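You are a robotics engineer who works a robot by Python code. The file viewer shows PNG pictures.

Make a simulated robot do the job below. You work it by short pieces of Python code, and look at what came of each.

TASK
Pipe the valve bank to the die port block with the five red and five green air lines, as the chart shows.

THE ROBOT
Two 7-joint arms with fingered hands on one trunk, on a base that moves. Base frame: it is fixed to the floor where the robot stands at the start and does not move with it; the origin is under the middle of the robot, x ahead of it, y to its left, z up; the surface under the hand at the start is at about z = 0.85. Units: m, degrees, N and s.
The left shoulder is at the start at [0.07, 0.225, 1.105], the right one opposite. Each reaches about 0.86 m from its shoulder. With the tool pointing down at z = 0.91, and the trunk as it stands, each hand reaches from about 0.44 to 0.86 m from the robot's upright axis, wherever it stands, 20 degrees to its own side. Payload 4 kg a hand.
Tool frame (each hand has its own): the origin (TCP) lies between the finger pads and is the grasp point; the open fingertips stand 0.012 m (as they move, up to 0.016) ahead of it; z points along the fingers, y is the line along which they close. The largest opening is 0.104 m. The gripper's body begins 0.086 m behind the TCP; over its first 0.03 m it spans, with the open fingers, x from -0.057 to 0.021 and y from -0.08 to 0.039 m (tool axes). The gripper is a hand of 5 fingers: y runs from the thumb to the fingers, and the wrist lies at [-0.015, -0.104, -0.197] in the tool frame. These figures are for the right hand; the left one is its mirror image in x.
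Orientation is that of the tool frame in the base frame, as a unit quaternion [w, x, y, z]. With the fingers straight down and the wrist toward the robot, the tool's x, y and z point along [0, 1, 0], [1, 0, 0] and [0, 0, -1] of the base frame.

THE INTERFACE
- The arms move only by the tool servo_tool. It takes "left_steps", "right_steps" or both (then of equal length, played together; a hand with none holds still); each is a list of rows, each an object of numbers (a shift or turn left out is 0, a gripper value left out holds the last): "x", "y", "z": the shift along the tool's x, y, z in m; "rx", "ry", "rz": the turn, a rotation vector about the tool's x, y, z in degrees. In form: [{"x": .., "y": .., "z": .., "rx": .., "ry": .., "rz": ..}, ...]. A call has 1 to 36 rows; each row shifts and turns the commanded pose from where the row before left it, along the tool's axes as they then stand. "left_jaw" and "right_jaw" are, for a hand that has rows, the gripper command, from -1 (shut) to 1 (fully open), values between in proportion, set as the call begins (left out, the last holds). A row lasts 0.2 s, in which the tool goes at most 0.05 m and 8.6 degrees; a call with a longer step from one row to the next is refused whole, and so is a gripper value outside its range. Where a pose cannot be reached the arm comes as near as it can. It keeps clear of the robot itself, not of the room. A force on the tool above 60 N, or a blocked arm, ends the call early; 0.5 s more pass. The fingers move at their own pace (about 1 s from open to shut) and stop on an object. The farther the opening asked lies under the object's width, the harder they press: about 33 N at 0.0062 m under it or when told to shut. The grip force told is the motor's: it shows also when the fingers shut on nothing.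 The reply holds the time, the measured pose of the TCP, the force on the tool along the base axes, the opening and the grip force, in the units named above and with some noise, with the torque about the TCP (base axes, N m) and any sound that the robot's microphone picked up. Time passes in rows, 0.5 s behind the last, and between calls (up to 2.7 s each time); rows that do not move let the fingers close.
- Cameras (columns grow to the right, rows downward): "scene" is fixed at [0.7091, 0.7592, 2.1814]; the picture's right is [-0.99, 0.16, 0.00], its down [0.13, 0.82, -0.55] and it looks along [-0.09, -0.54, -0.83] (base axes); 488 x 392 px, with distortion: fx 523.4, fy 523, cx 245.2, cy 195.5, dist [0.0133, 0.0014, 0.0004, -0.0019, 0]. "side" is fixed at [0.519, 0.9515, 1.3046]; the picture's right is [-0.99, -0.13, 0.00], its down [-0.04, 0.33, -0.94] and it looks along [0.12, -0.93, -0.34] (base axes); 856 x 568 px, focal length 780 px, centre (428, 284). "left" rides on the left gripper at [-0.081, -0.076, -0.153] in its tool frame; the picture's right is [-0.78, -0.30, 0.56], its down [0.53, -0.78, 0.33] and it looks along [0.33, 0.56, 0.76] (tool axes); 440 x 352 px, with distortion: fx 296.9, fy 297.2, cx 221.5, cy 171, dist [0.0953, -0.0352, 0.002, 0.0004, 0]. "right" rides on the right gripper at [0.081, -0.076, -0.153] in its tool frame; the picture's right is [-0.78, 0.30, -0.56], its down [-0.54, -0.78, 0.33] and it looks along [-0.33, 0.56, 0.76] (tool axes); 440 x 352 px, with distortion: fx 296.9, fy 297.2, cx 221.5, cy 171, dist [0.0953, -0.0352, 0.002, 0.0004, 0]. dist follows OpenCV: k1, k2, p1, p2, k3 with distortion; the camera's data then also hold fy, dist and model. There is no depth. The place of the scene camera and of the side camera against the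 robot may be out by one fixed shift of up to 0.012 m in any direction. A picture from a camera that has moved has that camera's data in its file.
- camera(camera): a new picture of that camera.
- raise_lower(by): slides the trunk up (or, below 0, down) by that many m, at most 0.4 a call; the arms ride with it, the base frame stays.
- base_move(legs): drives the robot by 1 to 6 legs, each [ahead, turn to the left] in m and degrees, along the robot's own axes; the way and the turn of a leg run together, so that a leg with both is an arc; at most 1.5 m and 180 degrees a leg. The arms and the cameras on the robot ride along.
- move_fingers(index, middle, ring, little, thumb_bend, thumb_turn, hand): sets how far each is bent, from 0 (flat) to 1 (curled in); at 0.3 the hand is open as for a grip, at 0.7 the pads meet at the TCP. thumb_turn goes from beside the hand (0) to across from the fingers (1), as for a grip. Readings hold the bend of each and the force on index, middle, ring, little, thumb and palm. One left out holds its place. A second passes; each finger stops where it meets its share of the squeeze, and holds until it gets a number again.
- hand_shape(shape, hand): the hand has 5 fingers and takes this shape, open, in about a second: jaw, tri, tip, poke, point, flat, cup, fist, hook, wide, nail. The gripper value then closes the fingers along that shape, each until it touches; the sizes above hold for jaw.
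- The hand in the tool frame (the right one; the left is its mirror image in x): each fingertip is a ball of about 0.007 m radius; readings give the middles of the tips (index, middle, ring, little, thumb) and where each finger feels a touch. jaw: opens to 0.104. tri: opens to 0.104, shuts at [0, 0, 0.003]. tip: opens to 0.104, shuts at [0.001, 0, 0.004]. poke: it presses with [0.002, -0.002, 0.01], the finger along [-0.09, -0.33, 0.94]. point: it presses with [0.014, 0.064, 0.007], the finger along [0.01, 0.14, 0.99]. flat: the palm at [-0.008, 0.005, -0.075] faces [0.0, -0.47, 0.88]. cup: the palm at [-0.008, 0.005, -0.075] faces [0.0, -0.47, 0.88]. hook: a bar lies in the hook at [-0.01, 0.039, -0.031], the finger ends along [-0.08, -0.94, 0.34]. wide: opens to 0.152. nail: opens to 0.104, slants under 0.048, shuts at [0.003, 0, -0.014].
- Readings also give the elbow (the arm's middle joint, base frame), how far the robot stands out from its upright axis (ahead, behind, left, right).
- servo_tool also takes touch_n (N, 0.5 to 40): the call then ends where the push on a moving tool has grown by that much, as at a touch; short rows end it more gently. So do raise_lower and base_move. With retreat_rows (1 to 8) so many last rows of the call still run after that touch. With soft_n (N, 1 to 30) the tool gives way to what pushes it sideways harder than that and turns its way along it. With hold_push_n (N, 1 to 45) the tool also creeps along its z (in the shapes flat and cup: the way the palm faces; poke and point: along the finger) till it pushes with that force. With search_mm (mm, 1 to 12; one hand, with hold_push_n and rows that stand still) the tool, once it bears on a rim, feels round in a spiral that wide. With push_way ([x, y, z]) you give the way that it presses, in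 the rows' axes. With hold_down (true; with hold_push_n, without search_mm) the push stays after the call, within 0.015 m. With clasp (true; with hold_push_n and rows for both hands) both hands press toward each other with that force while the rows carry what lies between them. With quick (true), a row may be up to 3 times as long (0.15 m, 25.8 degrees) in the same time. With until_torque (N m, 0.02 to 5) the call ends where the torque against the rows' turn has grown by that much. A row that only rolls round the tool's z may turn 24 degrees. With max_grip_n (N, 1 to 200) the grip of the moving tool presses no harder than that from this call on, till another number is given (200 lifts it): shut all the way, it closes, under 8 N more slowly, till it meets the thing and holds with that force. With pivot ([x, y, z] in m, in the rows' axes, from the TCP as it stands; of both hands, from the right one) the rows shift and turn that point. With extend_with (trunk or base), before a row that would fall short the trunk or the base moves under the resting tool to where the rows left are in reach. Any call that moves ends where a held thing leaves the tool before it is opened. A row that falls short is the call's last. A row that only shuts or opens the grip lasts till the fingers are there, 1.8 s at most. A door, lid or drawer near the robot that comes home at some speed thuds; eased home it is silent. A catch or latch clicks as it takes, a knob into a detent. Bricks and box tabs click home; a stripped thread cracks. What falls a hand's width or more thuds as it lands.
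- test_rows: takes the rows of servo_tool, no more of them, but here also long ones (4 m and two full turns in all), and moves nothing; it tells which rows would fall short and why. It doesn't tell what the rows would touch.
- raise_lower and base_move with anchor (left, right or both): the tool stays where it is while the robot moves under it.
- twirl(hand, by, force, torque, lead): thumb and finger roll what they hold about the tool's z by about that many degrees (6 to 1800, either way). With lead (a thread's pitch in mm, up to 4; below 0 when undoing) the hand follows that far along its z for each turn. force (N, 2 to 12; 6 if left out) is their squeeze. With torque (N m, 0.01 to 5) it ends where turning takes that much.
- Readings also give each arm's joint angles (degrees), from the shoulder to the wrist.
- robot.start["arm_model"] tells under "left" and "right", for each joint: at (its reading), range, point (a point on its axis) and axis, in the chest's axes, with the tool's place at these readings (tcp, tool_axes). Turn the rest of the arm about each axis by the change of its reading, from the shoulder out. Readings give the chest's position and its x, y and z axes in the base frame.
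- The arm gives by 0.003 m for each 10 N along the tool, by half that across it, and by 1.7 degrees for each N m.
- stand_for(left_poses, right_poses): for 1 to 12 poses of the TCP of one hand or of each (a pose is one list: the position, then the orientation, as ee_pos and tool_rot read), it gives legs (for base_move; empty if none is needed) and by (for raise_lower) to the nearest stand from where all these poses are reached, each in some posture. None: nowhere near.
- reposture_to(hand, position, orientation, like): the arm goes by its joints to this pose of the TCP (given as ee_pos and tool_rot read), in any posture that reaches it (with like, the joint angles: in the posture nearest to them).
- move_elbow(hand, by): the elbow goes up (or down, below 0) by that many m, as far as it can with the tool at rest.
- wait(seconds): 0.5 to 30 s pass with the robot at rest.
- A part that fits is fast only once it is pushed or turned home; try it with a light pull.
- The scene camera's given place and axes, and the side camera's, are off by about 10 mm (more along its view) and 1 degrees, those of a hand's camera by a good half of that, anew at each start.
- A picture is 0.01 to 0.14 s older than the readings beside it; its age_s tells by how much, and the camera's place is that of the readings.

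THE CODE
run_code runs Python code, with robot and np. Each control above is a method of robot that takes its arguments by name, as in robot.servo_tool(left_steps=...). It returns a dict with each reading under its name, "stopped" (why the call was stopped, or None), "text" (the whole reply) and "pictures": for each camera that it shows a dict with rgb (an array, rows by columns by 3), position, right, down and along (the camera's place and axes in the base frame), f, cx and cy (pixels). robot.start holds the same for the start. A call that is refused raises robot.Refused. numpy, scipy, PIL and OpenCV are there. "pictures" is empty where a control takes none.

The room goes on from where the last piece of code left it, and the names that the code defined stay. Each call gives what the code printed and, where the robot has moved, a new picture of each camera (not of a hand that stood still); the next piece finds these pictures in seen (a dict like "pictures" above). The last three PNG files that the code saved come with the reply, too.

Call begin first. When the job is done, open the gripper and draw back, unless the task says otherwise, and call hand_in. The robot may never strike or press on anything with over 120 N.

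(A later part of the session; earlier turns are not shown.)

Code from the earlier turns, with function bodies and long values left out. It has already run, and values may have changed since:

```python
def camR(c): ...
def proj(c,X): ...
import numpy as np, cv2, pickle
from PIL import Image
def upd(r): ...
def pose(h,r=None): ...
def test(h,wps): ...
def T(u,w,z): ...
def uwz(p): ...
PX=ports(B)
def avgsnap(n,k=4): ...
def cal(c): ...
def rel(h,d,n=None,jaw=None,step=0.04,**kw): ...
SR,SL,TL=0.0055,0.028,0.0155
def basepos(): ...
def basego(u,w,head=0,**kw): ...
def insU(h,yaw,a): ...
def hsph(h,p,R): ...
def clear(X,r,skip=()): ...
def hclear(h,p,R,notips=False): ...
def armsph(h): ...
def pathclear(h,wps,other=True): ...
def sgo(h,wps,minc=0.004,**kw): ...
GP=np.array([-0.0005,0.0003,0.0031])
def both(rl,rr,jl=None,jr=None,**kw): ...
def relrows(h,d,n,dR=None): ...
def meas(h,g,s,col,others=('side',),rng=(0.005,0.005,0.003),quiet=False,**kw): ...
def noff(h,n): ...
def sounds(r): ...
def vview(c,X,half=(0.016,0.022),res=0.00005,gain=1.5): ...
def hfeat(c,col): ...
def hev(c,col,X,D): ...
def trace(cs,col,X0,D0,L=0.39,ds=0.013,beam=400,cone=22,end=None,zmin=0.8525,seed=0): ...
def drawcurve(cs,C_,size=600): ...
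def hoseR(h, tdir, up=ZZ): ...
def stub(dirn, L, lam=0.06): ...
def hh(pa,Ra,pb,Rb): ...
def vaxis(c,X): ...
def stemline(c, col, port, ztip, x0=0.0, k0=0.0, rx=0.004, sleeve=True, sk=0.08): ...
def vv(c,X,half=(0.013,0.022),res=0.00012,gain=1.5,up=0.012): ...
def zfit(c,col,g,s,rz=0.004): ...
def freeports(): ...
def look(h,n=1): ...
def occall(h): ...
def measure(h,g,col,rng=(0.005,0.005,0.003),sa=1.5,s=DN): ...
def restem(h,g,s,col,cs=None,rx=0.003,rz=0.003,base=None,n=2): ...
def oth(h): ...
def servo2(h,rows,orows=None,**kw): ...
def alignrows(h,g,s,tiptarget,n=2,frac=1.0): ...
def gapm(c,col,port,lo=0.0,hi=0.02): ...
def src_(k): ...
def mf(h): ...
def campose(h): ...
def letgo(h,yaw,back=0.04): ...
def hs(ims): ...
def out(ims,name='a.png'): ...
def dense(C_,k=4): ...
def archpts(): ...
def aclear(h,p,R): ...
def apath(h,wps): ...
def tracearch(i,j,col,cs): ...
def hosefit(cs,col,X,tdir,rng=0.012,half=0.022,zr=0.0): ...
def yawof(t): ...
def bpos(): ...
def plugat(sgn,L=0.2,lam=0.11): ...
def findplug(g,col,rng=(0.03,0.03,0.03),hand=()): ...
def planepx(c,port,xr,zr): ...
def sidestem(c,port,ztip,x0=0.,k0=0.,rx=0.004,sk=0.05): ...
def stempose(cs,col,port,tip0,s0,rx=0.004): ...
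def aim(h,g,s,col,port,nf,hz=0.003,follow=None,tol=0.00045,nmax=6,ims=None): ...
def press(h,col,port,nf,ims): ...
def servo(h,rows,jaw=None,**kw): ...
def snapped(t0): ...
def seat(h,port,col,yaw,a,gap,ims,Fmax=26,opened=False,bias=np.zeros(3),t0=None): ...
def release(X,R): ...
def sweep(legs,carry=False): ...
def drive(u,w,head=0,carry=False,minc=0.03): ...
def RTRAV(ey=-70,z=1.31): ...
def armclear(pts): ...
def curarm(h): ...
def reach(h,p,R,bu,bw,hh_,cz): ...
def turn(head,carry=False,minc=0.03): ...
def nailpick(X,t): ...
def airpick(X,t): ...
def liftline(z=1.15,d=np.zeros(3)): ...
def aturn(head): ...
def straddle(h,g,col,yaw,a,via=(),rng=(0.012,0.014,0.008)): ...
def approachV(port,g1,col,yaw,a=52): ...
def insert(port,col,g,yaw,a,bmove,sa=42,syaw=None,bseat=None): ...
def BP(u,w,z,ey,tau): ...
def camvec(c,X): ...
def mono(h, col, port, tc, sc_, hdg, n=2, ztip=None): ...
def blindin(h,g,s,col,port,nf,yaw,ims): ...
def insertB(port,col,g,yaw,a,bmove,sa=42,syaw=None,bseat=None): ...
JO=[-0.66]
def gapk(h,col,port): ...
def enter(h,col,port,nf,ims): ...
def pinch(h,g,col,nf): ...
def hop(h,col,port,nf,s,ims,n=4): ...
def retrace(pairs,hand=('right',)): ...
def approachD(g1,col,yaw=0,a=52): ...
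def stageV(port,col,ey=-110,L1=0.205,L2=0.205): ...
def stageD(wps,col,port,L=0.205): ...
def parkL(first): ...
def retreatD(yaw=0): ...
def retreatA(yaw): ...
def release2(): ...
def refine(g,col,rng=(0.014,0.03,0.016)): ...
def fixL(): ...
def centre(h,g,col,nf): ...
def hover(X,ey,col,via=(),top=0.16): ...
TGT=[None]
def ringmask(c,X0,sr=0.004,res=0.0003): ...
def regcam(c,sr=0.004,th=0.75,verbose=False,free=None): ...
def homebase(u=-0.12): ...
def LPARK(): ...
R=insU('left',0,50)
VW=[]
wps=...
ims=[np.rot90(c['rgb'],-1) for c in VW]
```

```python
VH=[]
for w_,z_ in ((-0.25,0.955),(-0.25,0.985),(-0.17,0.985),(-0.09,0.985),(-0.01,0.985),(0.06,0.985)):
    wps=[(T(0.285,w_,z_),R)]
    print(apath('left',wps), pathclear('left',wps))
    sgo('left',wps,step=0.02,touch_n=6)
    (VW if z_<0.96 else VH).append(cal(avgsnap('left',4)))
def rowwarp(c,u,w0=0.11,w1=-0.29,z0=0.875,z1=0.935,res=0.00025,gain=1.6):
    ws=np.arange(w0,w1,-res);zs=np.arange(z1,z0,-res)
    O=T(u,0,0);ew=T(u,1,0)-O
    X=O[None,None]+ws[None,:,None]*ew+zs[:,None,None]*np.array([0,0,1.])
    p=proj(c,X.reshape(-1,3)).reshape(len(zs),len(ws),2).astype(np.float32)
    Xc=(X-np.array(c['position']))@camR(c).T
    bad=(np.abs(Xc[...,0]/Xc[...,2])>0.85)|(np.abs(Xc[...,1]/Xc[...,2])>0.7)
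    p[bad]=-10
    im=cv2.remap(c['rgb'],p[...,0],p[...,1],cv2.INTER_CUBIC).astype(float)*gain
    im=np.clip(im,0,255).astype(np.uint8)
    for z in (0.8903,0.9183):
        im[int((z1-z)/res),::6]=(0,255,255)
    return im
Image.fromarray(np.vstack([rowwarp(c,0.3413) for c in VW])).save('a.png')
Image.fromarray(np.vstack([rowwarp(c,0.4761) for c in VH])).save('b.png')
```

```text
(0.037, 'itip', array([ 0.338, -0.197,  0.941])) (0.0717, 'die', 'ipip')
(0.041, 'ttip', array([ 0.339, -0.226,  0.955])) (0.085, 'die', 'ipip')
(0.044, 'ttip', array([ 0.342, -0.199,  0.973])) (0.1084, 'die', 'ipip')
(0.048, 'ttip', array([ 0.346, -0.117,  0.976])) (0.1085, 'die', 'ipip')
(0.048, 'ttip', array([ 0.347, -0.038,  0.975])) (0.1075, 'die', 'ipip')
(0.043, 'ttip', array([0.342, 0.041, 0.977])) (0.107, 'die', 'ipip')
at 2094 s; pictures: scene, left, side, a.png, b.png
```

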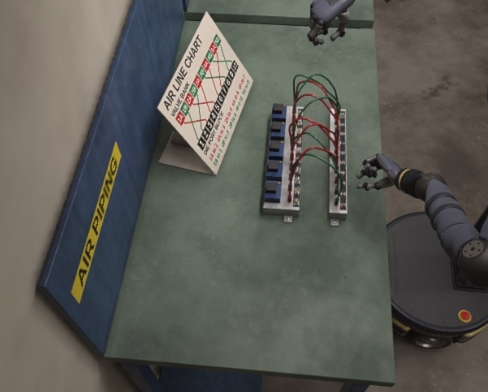

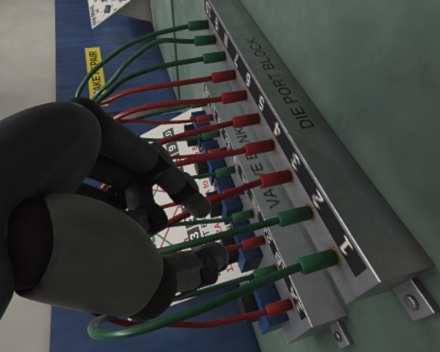

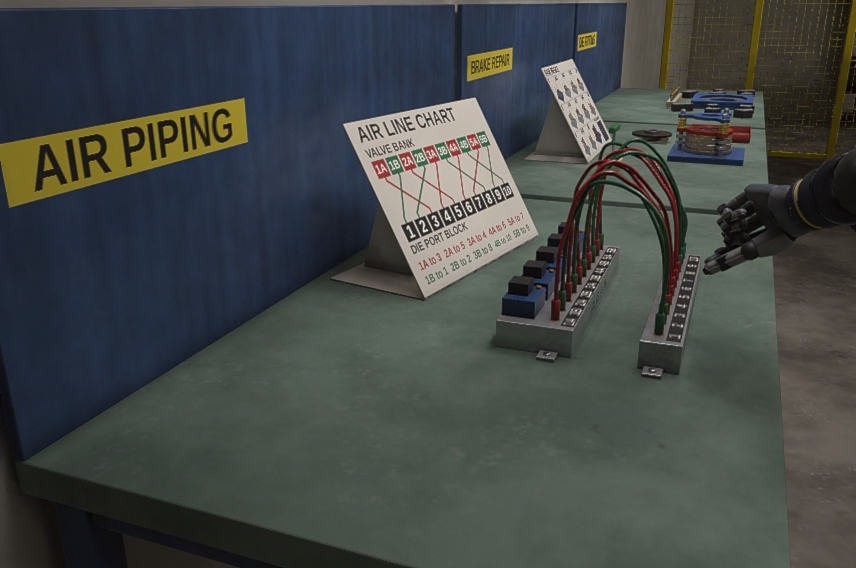

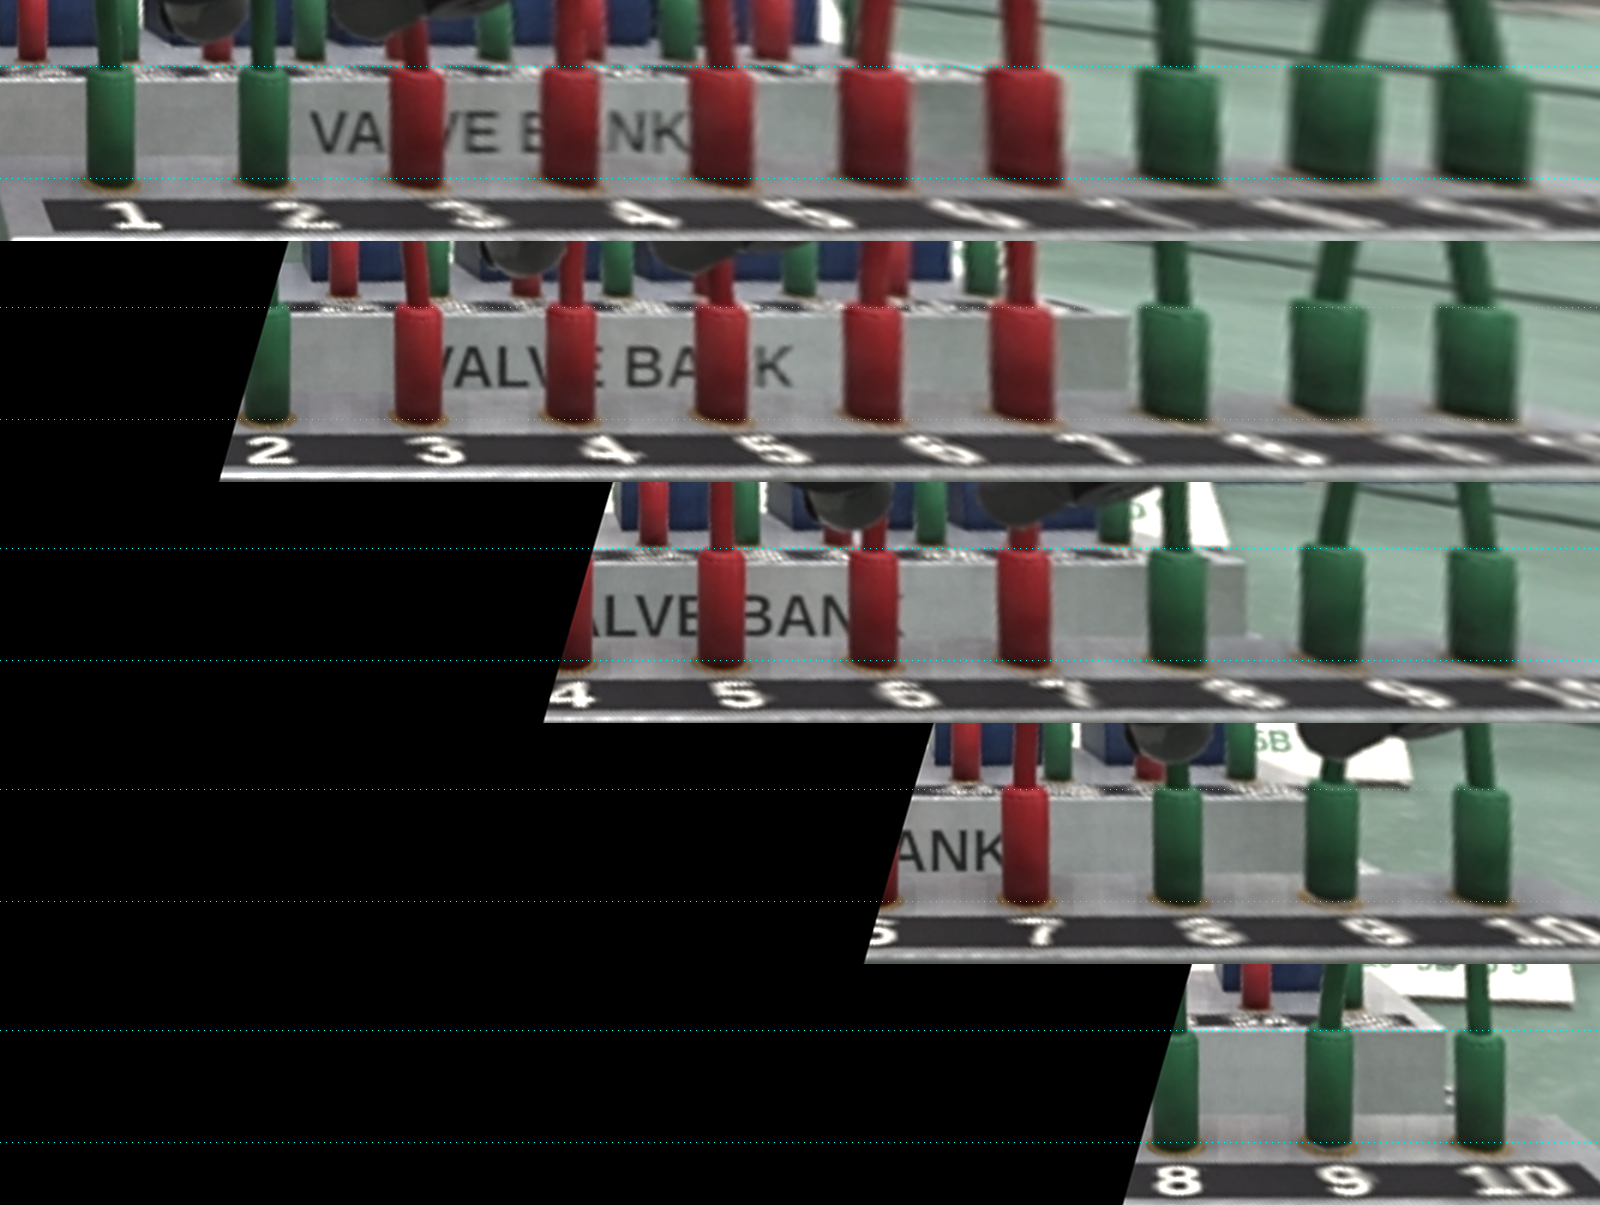

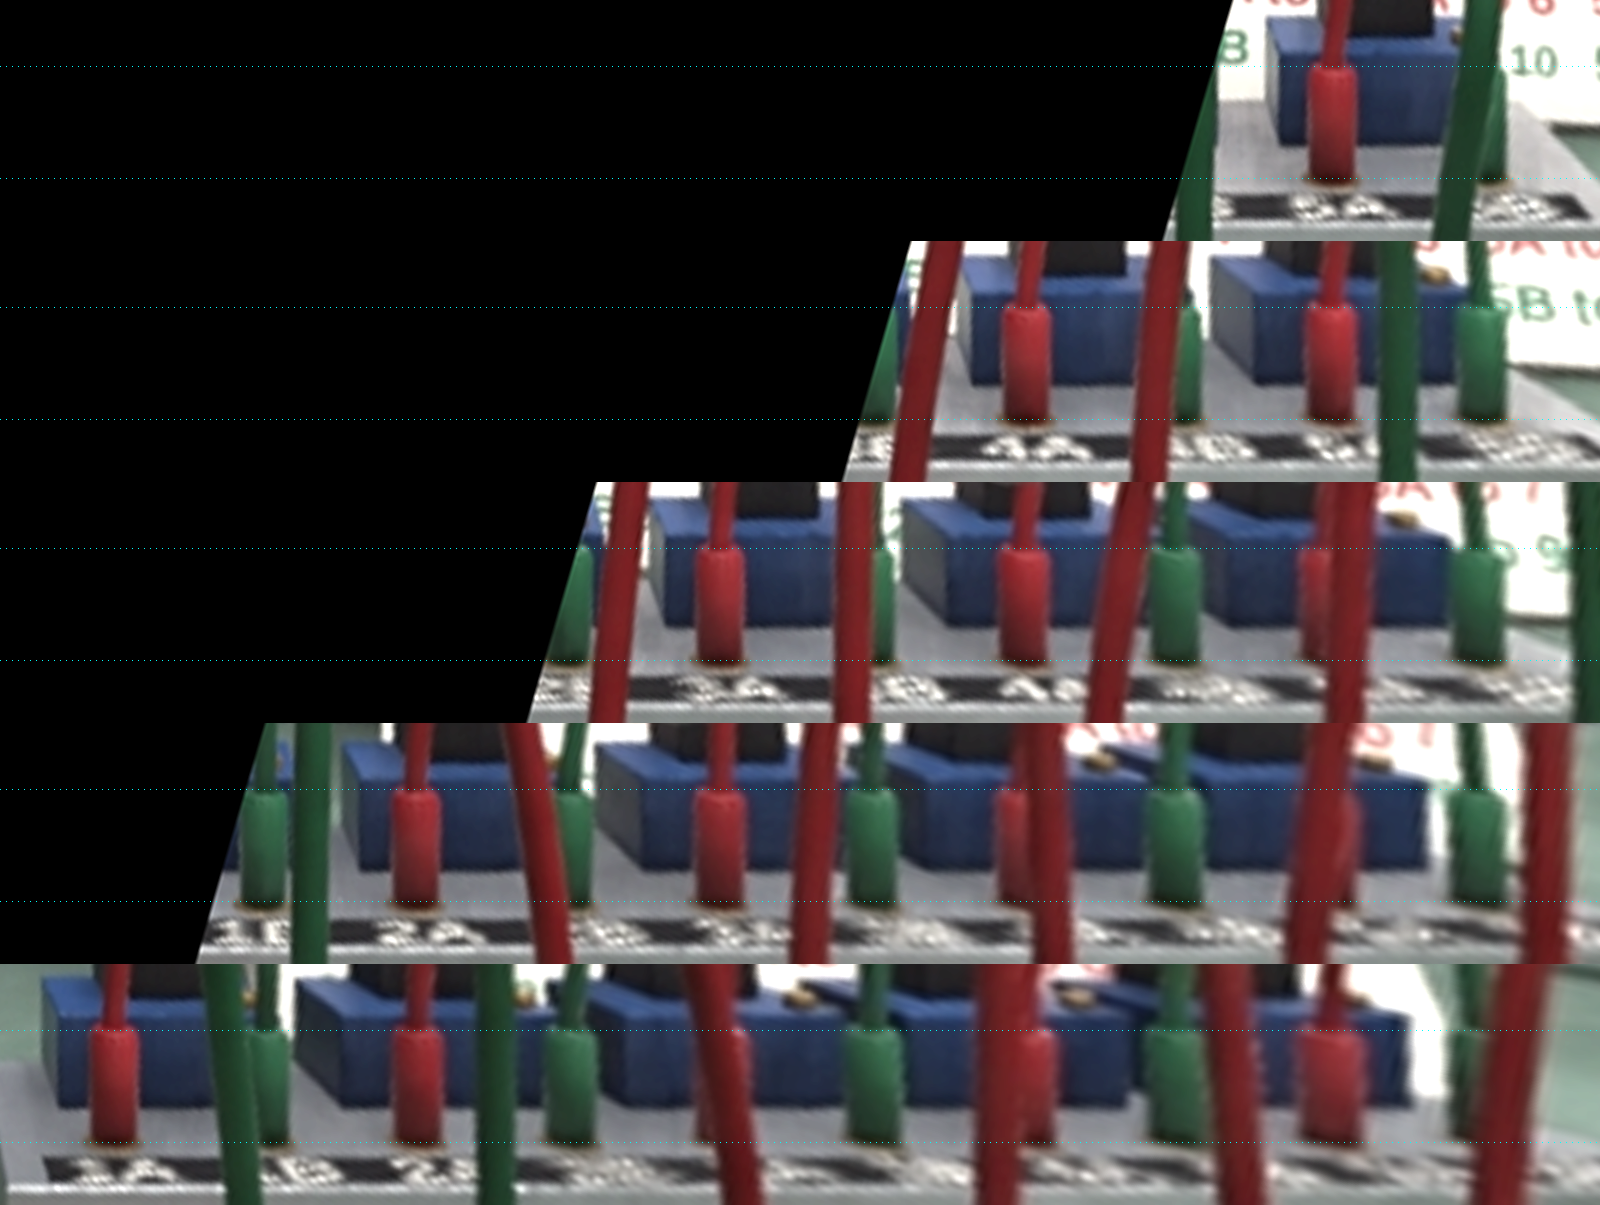

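```python
port=PX[18]; col='g'; h='left'; TGT[0]=18; JO[0]=-0.68; yaw=0
R=insU('left',yaw,45)
gp=port+[0,0,0.001+SL+0.0045]
wps=[(T(0.28,-0.10,0.975),insU('left',0,48)),(gp+T(-0.055,0,0.012)-R@GP,R)]
print(apath('left',wps),pathclear('left',wps)); print(test('left',wps+[(gp-R@GP,R)]))
sgo('left',wps,jaw=-0.68,step=0.025,touch_n=6)
c,pt,Rt=campose(h); print(uwz(pt+Rt@GP-port), uwz(pose('left')[0]+pose('left')[1]@GP-port), gapm(c,col,port,-0.002,0.008))
print(aclear('left',gp-R@GP,R))
```

```text
(0.04, 'ttip', array([ 0.338, -0.195,  0.935])) (0.0685, 'die', 'ipip')
every row is in reach
left fingertips at the last pose, as now bent (base frame): [[0.275, -0.313, 0.923], [0.25, -0.286, 0.965], [0.257, -0.285, 0.983], [0.26, -0.285, 0.995], [0.282, -0.282, 0.924]]
[-0.0541 -0.0018  0.0451] [-0.0546 -0.0023  0.0453] 0.0022391983822821603
(-0.004, 'tip_', array([ 0.338, -0.195,  0.935]))
at 2106 s; pictures: scene, left, side
```

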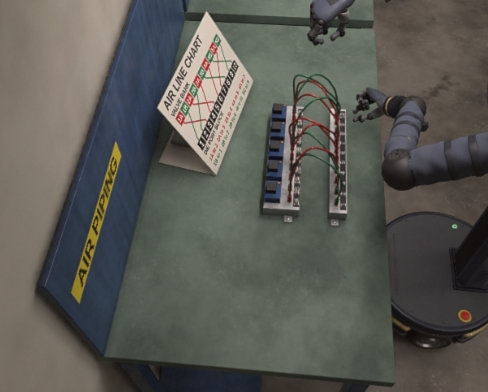

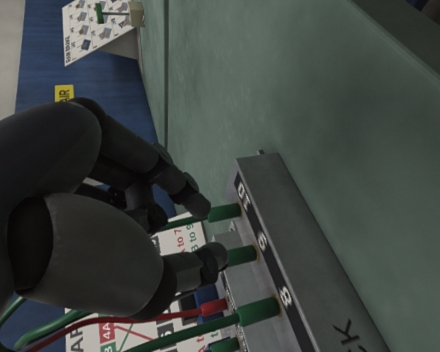

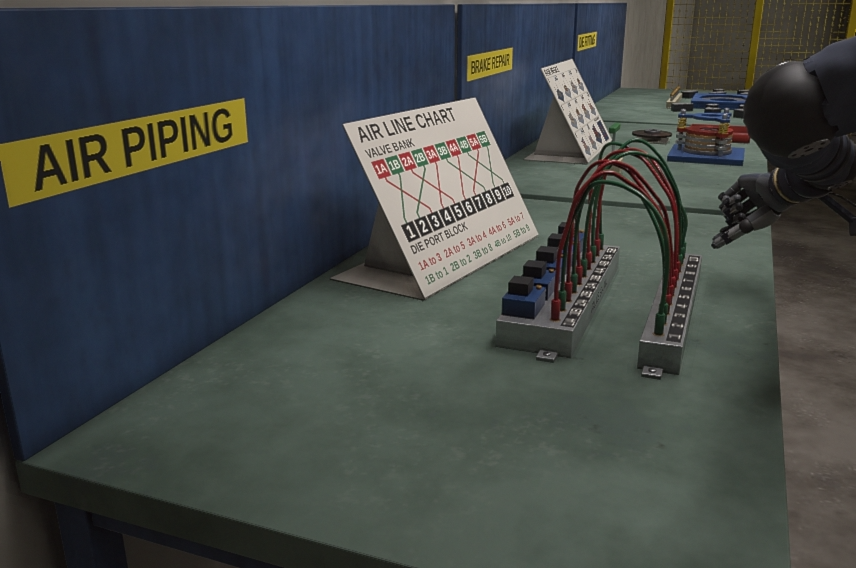

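```python
sgo('left',[(gp+T(-0.025,0,0.006)-R@GP,R)],step=0.008,touch_n=4)
c,pt,Rt=campose(h); e=gp+T(-0.025,0,0.006)-(pt+Rt@GP); print(uwz(e))
r=rel('left',e*0.8,n=1)
r=rel('left',T(0.025,0,-0.005),n=5,touch_n=3)
c,pt,Rt=campose(h); print(uwz(pt+Rt@GP-port), gapm(c,col,port,-0.002,0.008), mf('left'), r['left_finger forces'])
out([vv(c,port,half=(0.03,0.04),up=0.022,res=0.00016)],'d.png')
```

```text
[ 0.001  -0.0012 -0.0003]
[-0.0017  0.001   0.0346] 0.0007736785520617972 [-0.1  0.   0.3] [0.0, 0.1, 0.0, 0.0, 0.0, 0.0]
at 2110 s; pictures: scene, left, side, d.png
```

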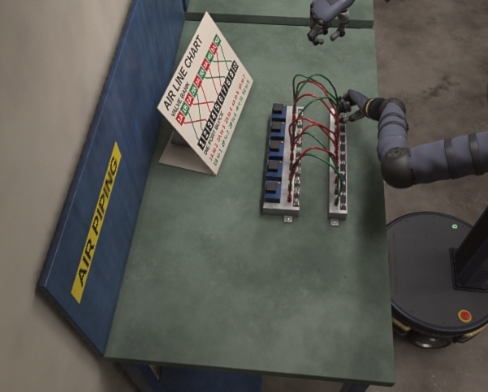

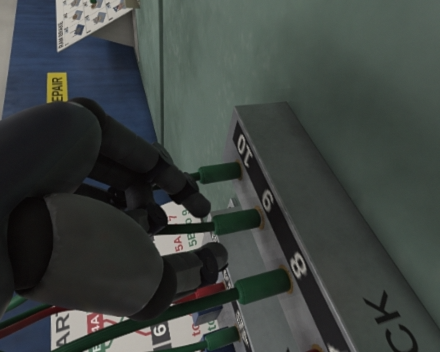

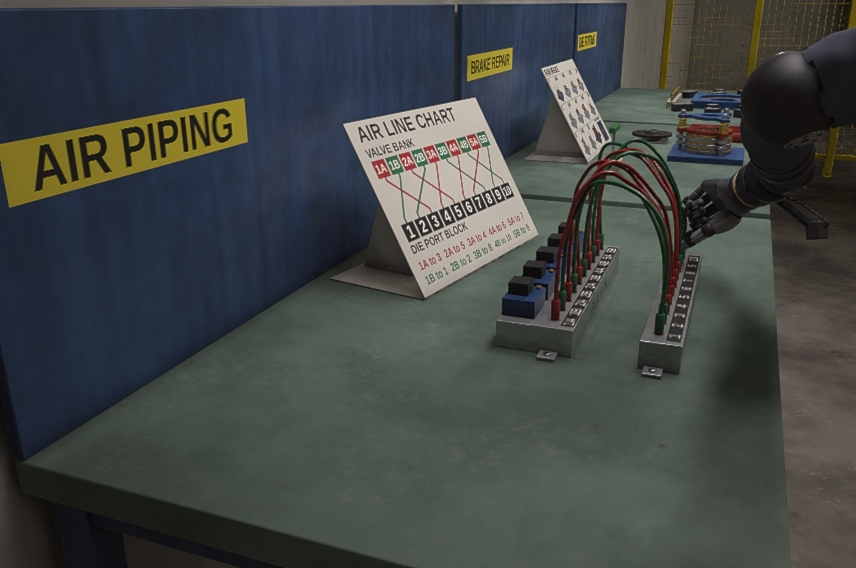

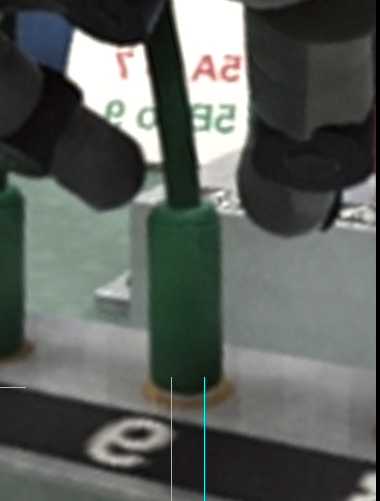

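```python
ims=[]
res_=seat(h,port,col,yaw,45,0.0012,ims,opened=True,Fmax=14)
print(res_); out(ims,'a.png')
```

```text
shoulder err [ 0.8 -0.6  0.6] shut [2.6, 0.1, 0.0, 0.0, 1.1, 0.0] 0.0029 [-0.05 -0.36  0.97] noff 0.0003
   2114.9 [ 0.2 -0.4 32.5] gap 0.0014 [ 0.1 -0.1  8.4] [4.7, 0.1, 0.0, 0.0, 3.2, 0.1] 0.003 []
   2115.5 [-0.5 -0.7 30.9] gap 0.0016 [-0.1 -0.2 14.8] [7.7, 0.0, 0.0, 0.0, 4.5, 0.0] 0.0035 []
  seat False gap -0.0012
(False, np.float64(-0.001195669620903549))
at 2118 s; pictures: scene, side, a.png
```

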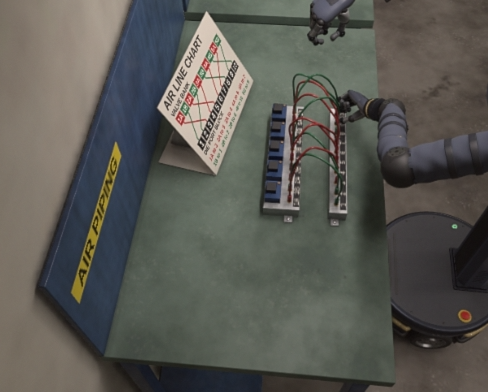

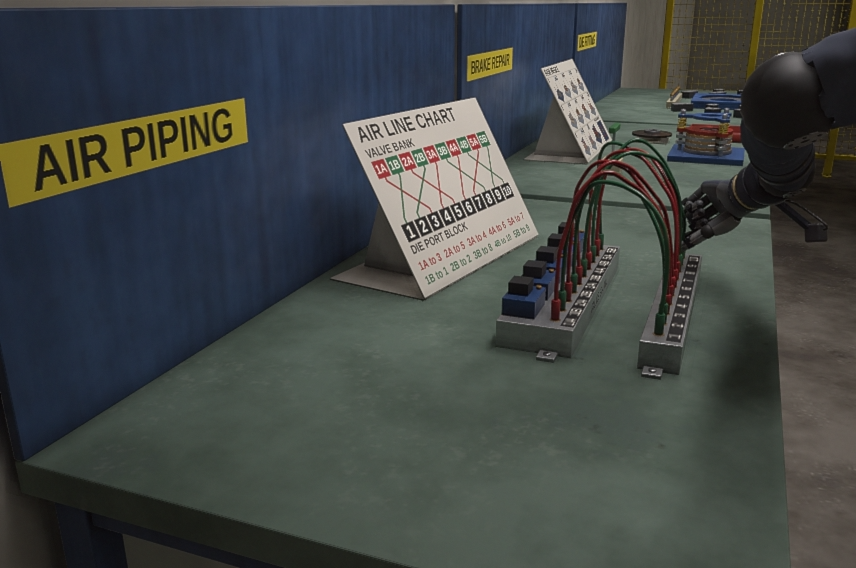

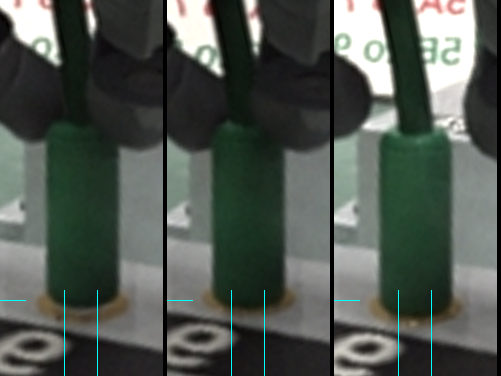

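```python
r=rel('left',T(-0.055,0,0.008),n=6,touch_n=4)
R=insU('left',0,50); V2=[]
for w_,z_ in ((-0.20,0.96),(-0.12,0.955),(-0.02,0.955),(0.06,0.955)):
    wps=[(T(0.285,w_,z_),R)]
    sgo('left',wps,step=0.02,touch_n=6)
    V2.append(cal(avgsnap('left',4)))
Image.fromarray(np.vstack([rowwarp(c,0.3413) for c in V2])).save('a.png')
```

```text
at 2134 s; pictures: scene, left, side, a.png
```

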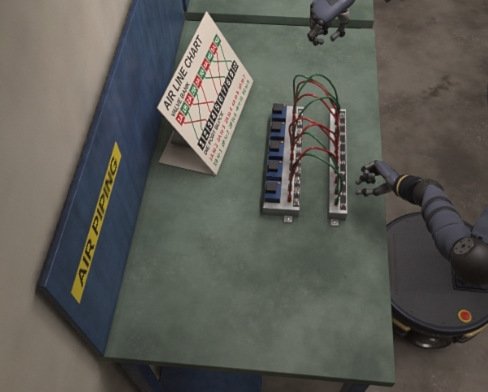

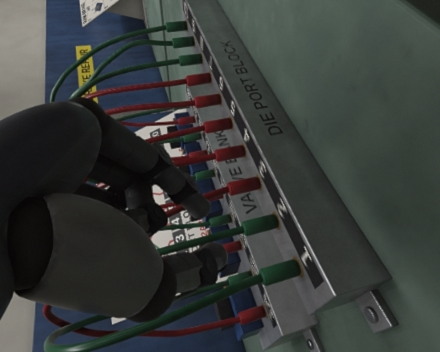

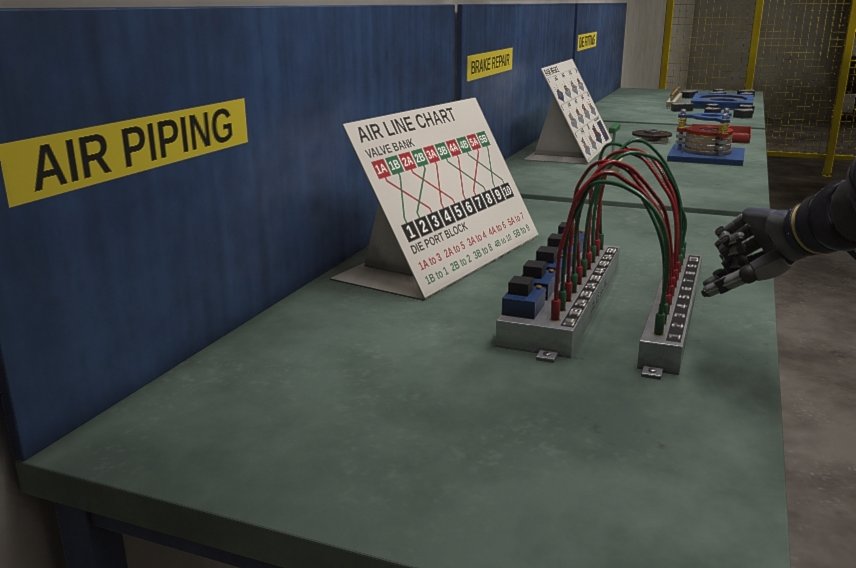

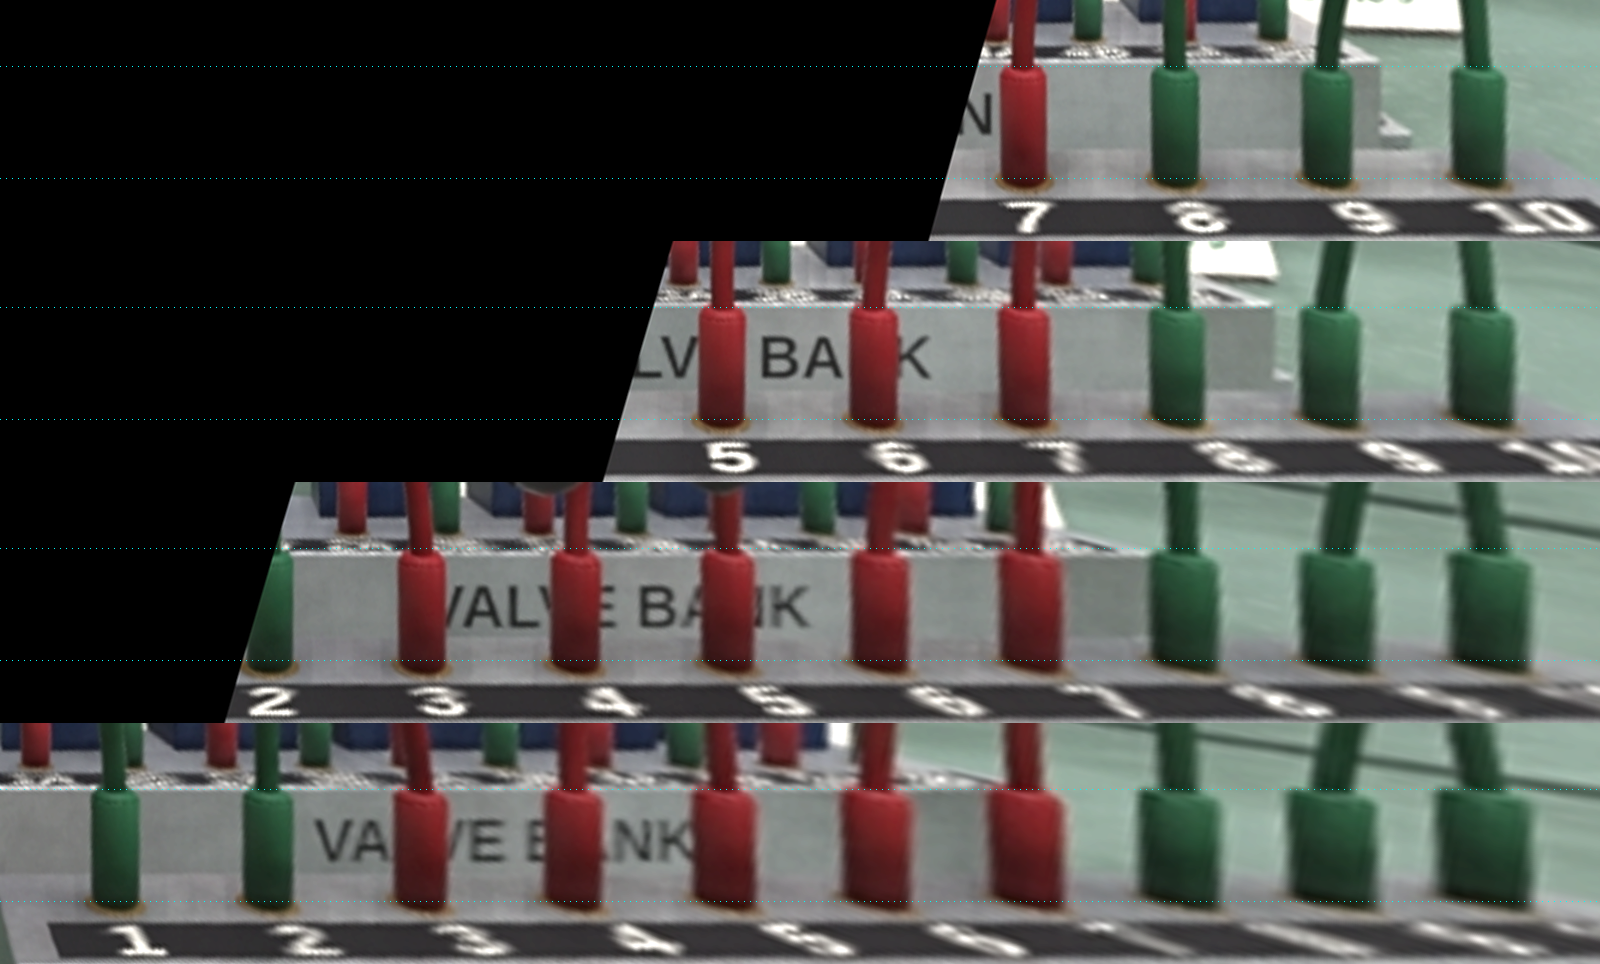

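```python
parkL(T(-0.005,0.15,0.06))
cS=cal(avgsnap('side',6))
src=np.float32([[343,123],[477,97],[539,234],[425,298]]); dst=np.float32([[0,0],[900,0],[900,640],[0,640]])
Hm=cv2.getPerspectiveTransform(src,dst)
Image.fromarray(np.clip(cv2.warpPerspective(cS['rgb'],Hm,(900,640),flags=cv2.INTER_CUBIC)*1.4,0,255).astype(np.uint8)).save('a.png')
Image.fromarray(np.vstack([rowwarp(c,0.4761) for c in V2+VW[:3]])).save('b.png')
cC=cal(avgsnap('scene',6))
Image.fromarray(cC['rgb']).crop((250,60,370,235)).resize((840,1225),Image.BICUBIC).save('d.png')
```

```text
park (0.047, 'itip', array([0.341, 0.044, 0.958]))
at 2138 s; pictures: scene, left, side, a.png, b.png, d.png
```

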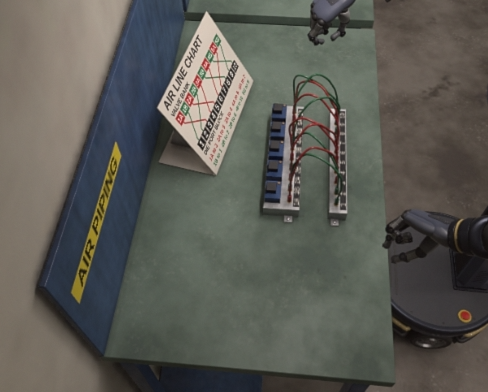

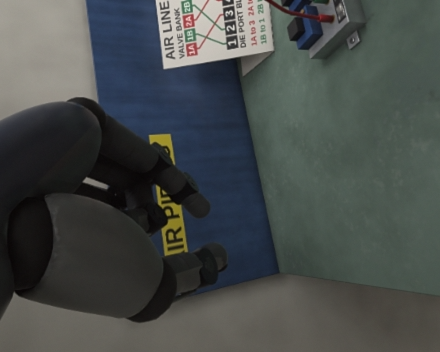

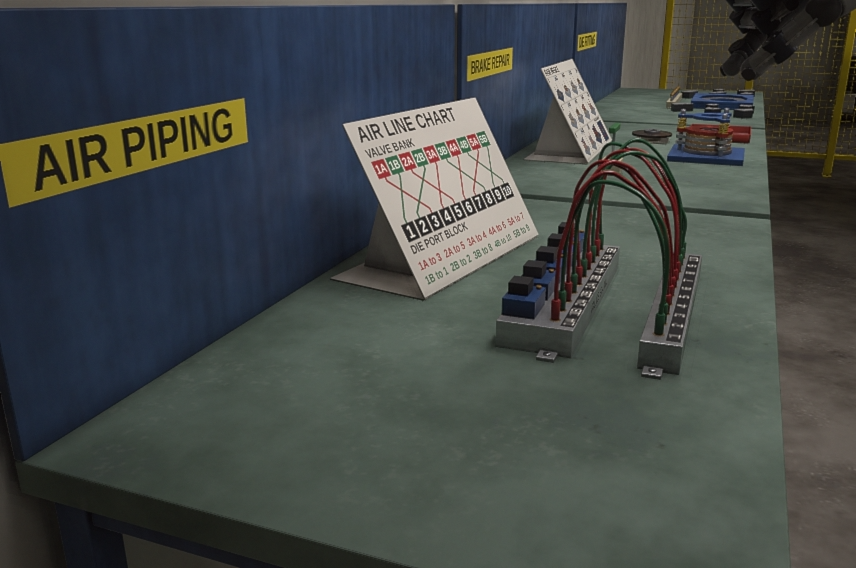

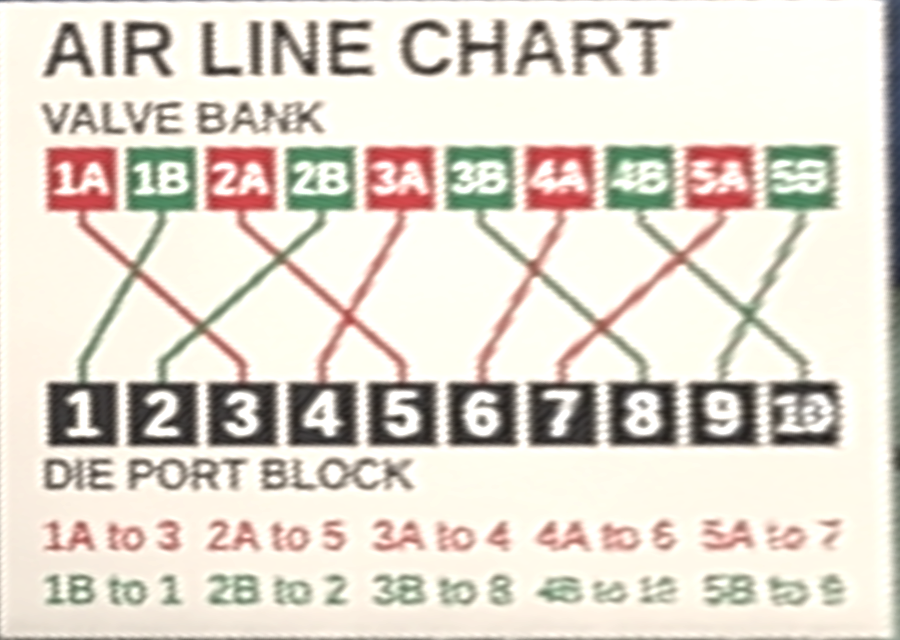

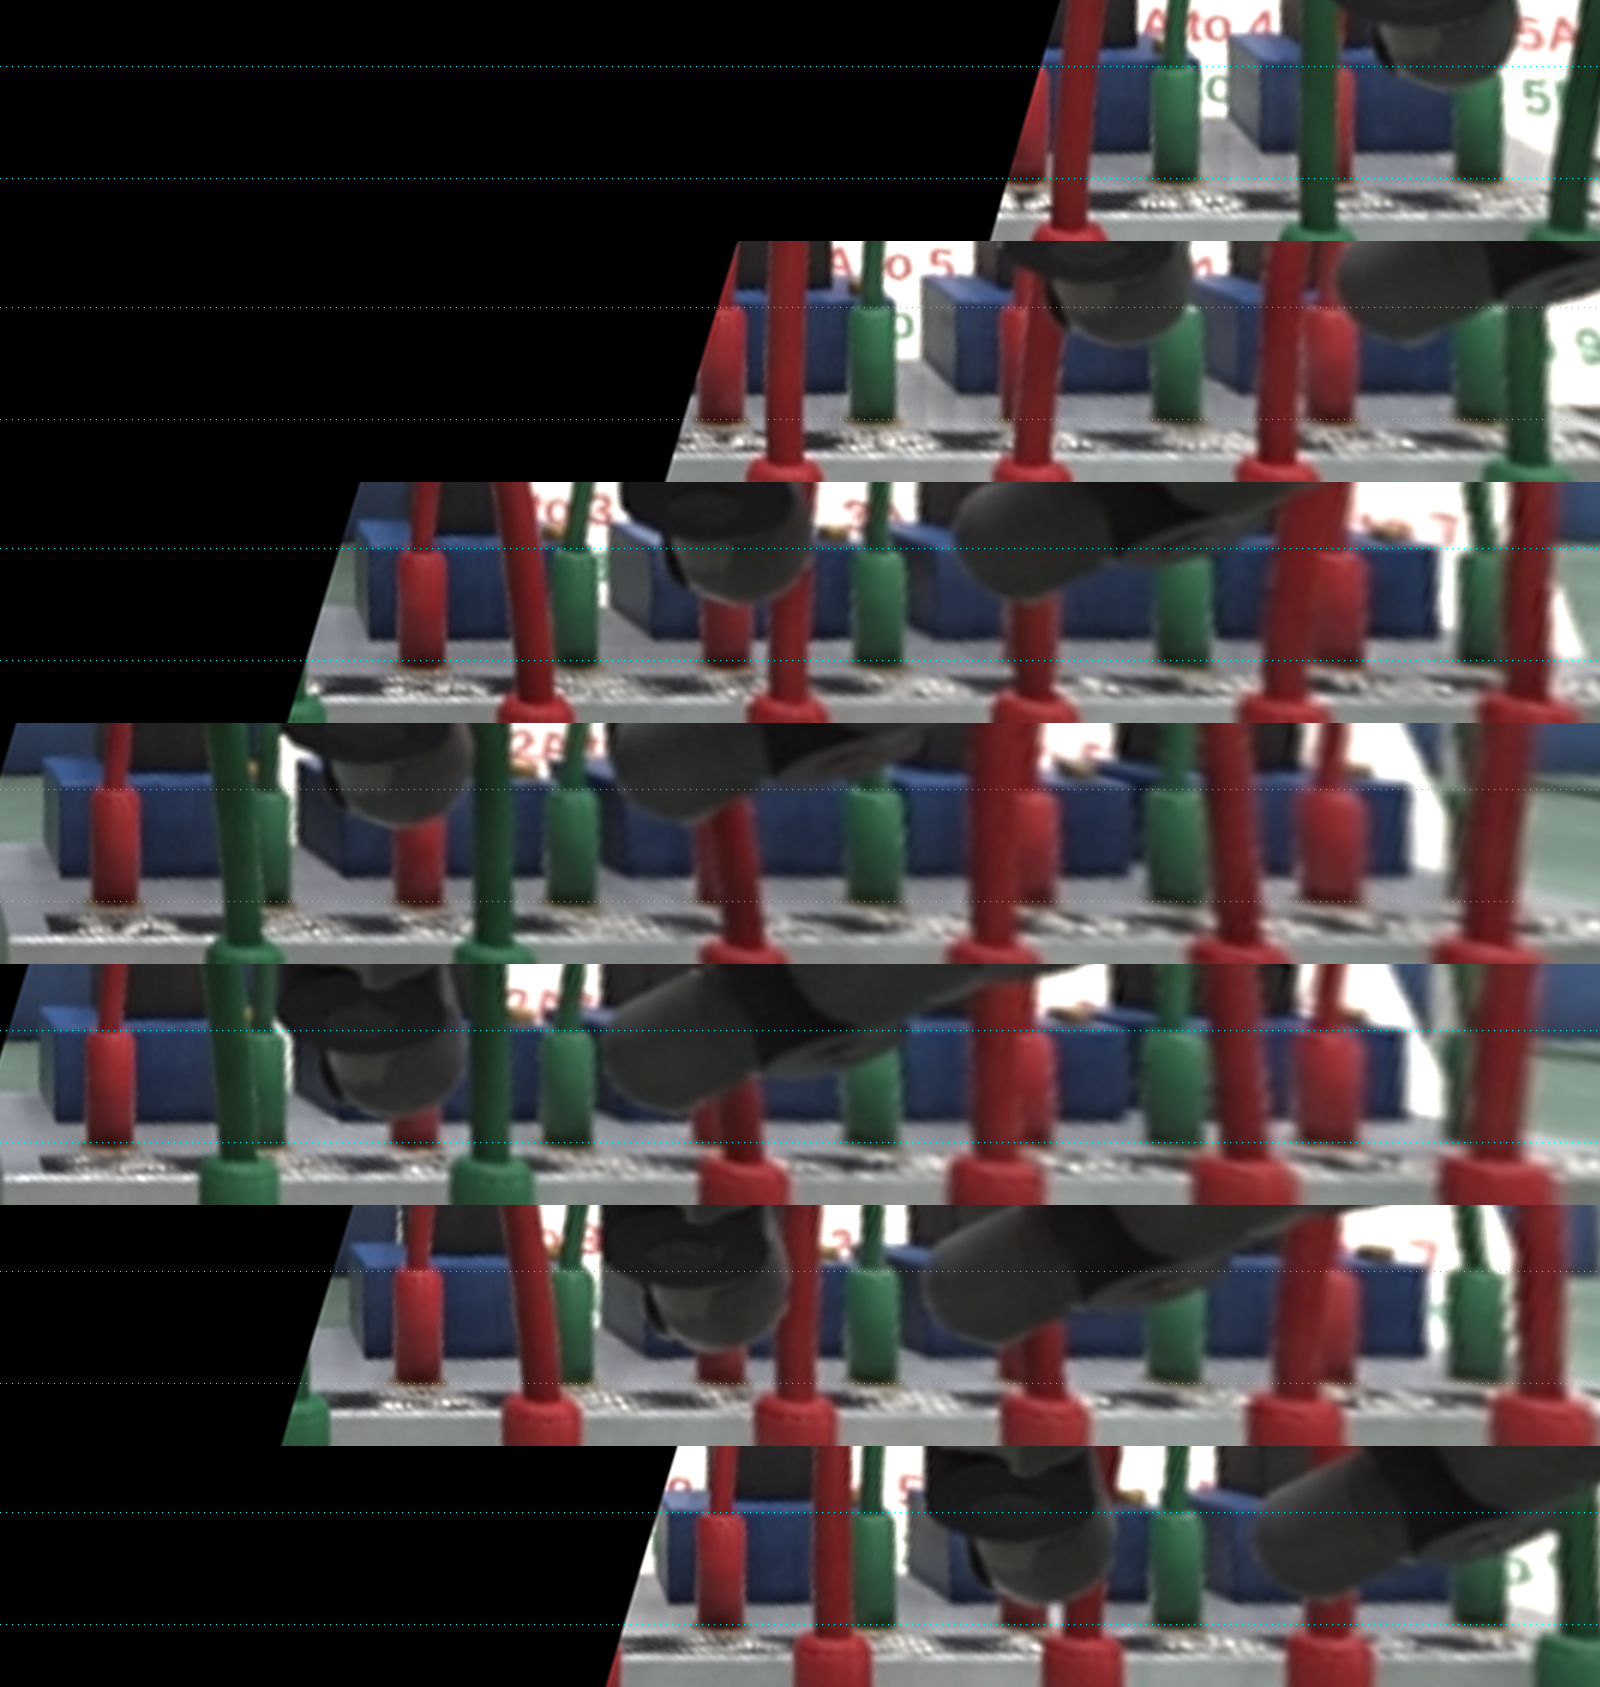

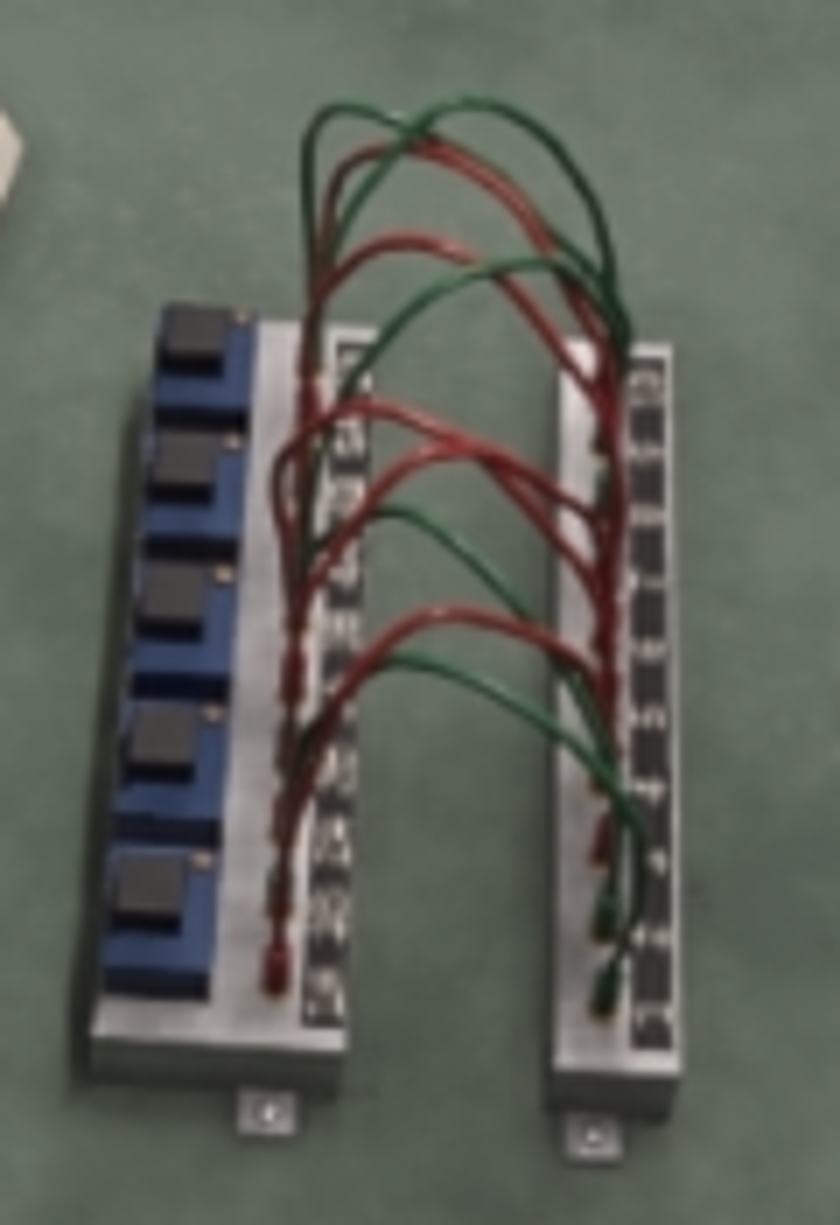

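```python
p,Rr=pose('right')
wps=[(T(0.33,-0.15,1.29),Rr)]
print(apath('right',wps),pathclear('right',wps))
sgo('right',wps,step=0.03)
c=cal(avgsnap('right',4))
Image.fromarray(c['rgb']).crop((0,60,260,352)).resize((1040,1168),Image.BICUBIC).save('a.png')
r=upd(robot.servo_tool(left_steps=[{}]*5,right_steps=[{}]*5,left_jaw=1,right_jaw=1,max_grip_n=200))
print(r['left_grip_width'],r['right_grip_width'],r['stopped'],sounds(r))
```

```text
(0.2, 'ttip', array([ 0.417, -0.143,  1.08 ])) (0.3782, 'sol', 'mpip')
0.0961 0.0928 None []
at 2146 s; pictures: scene, right, left, side, a.png
```

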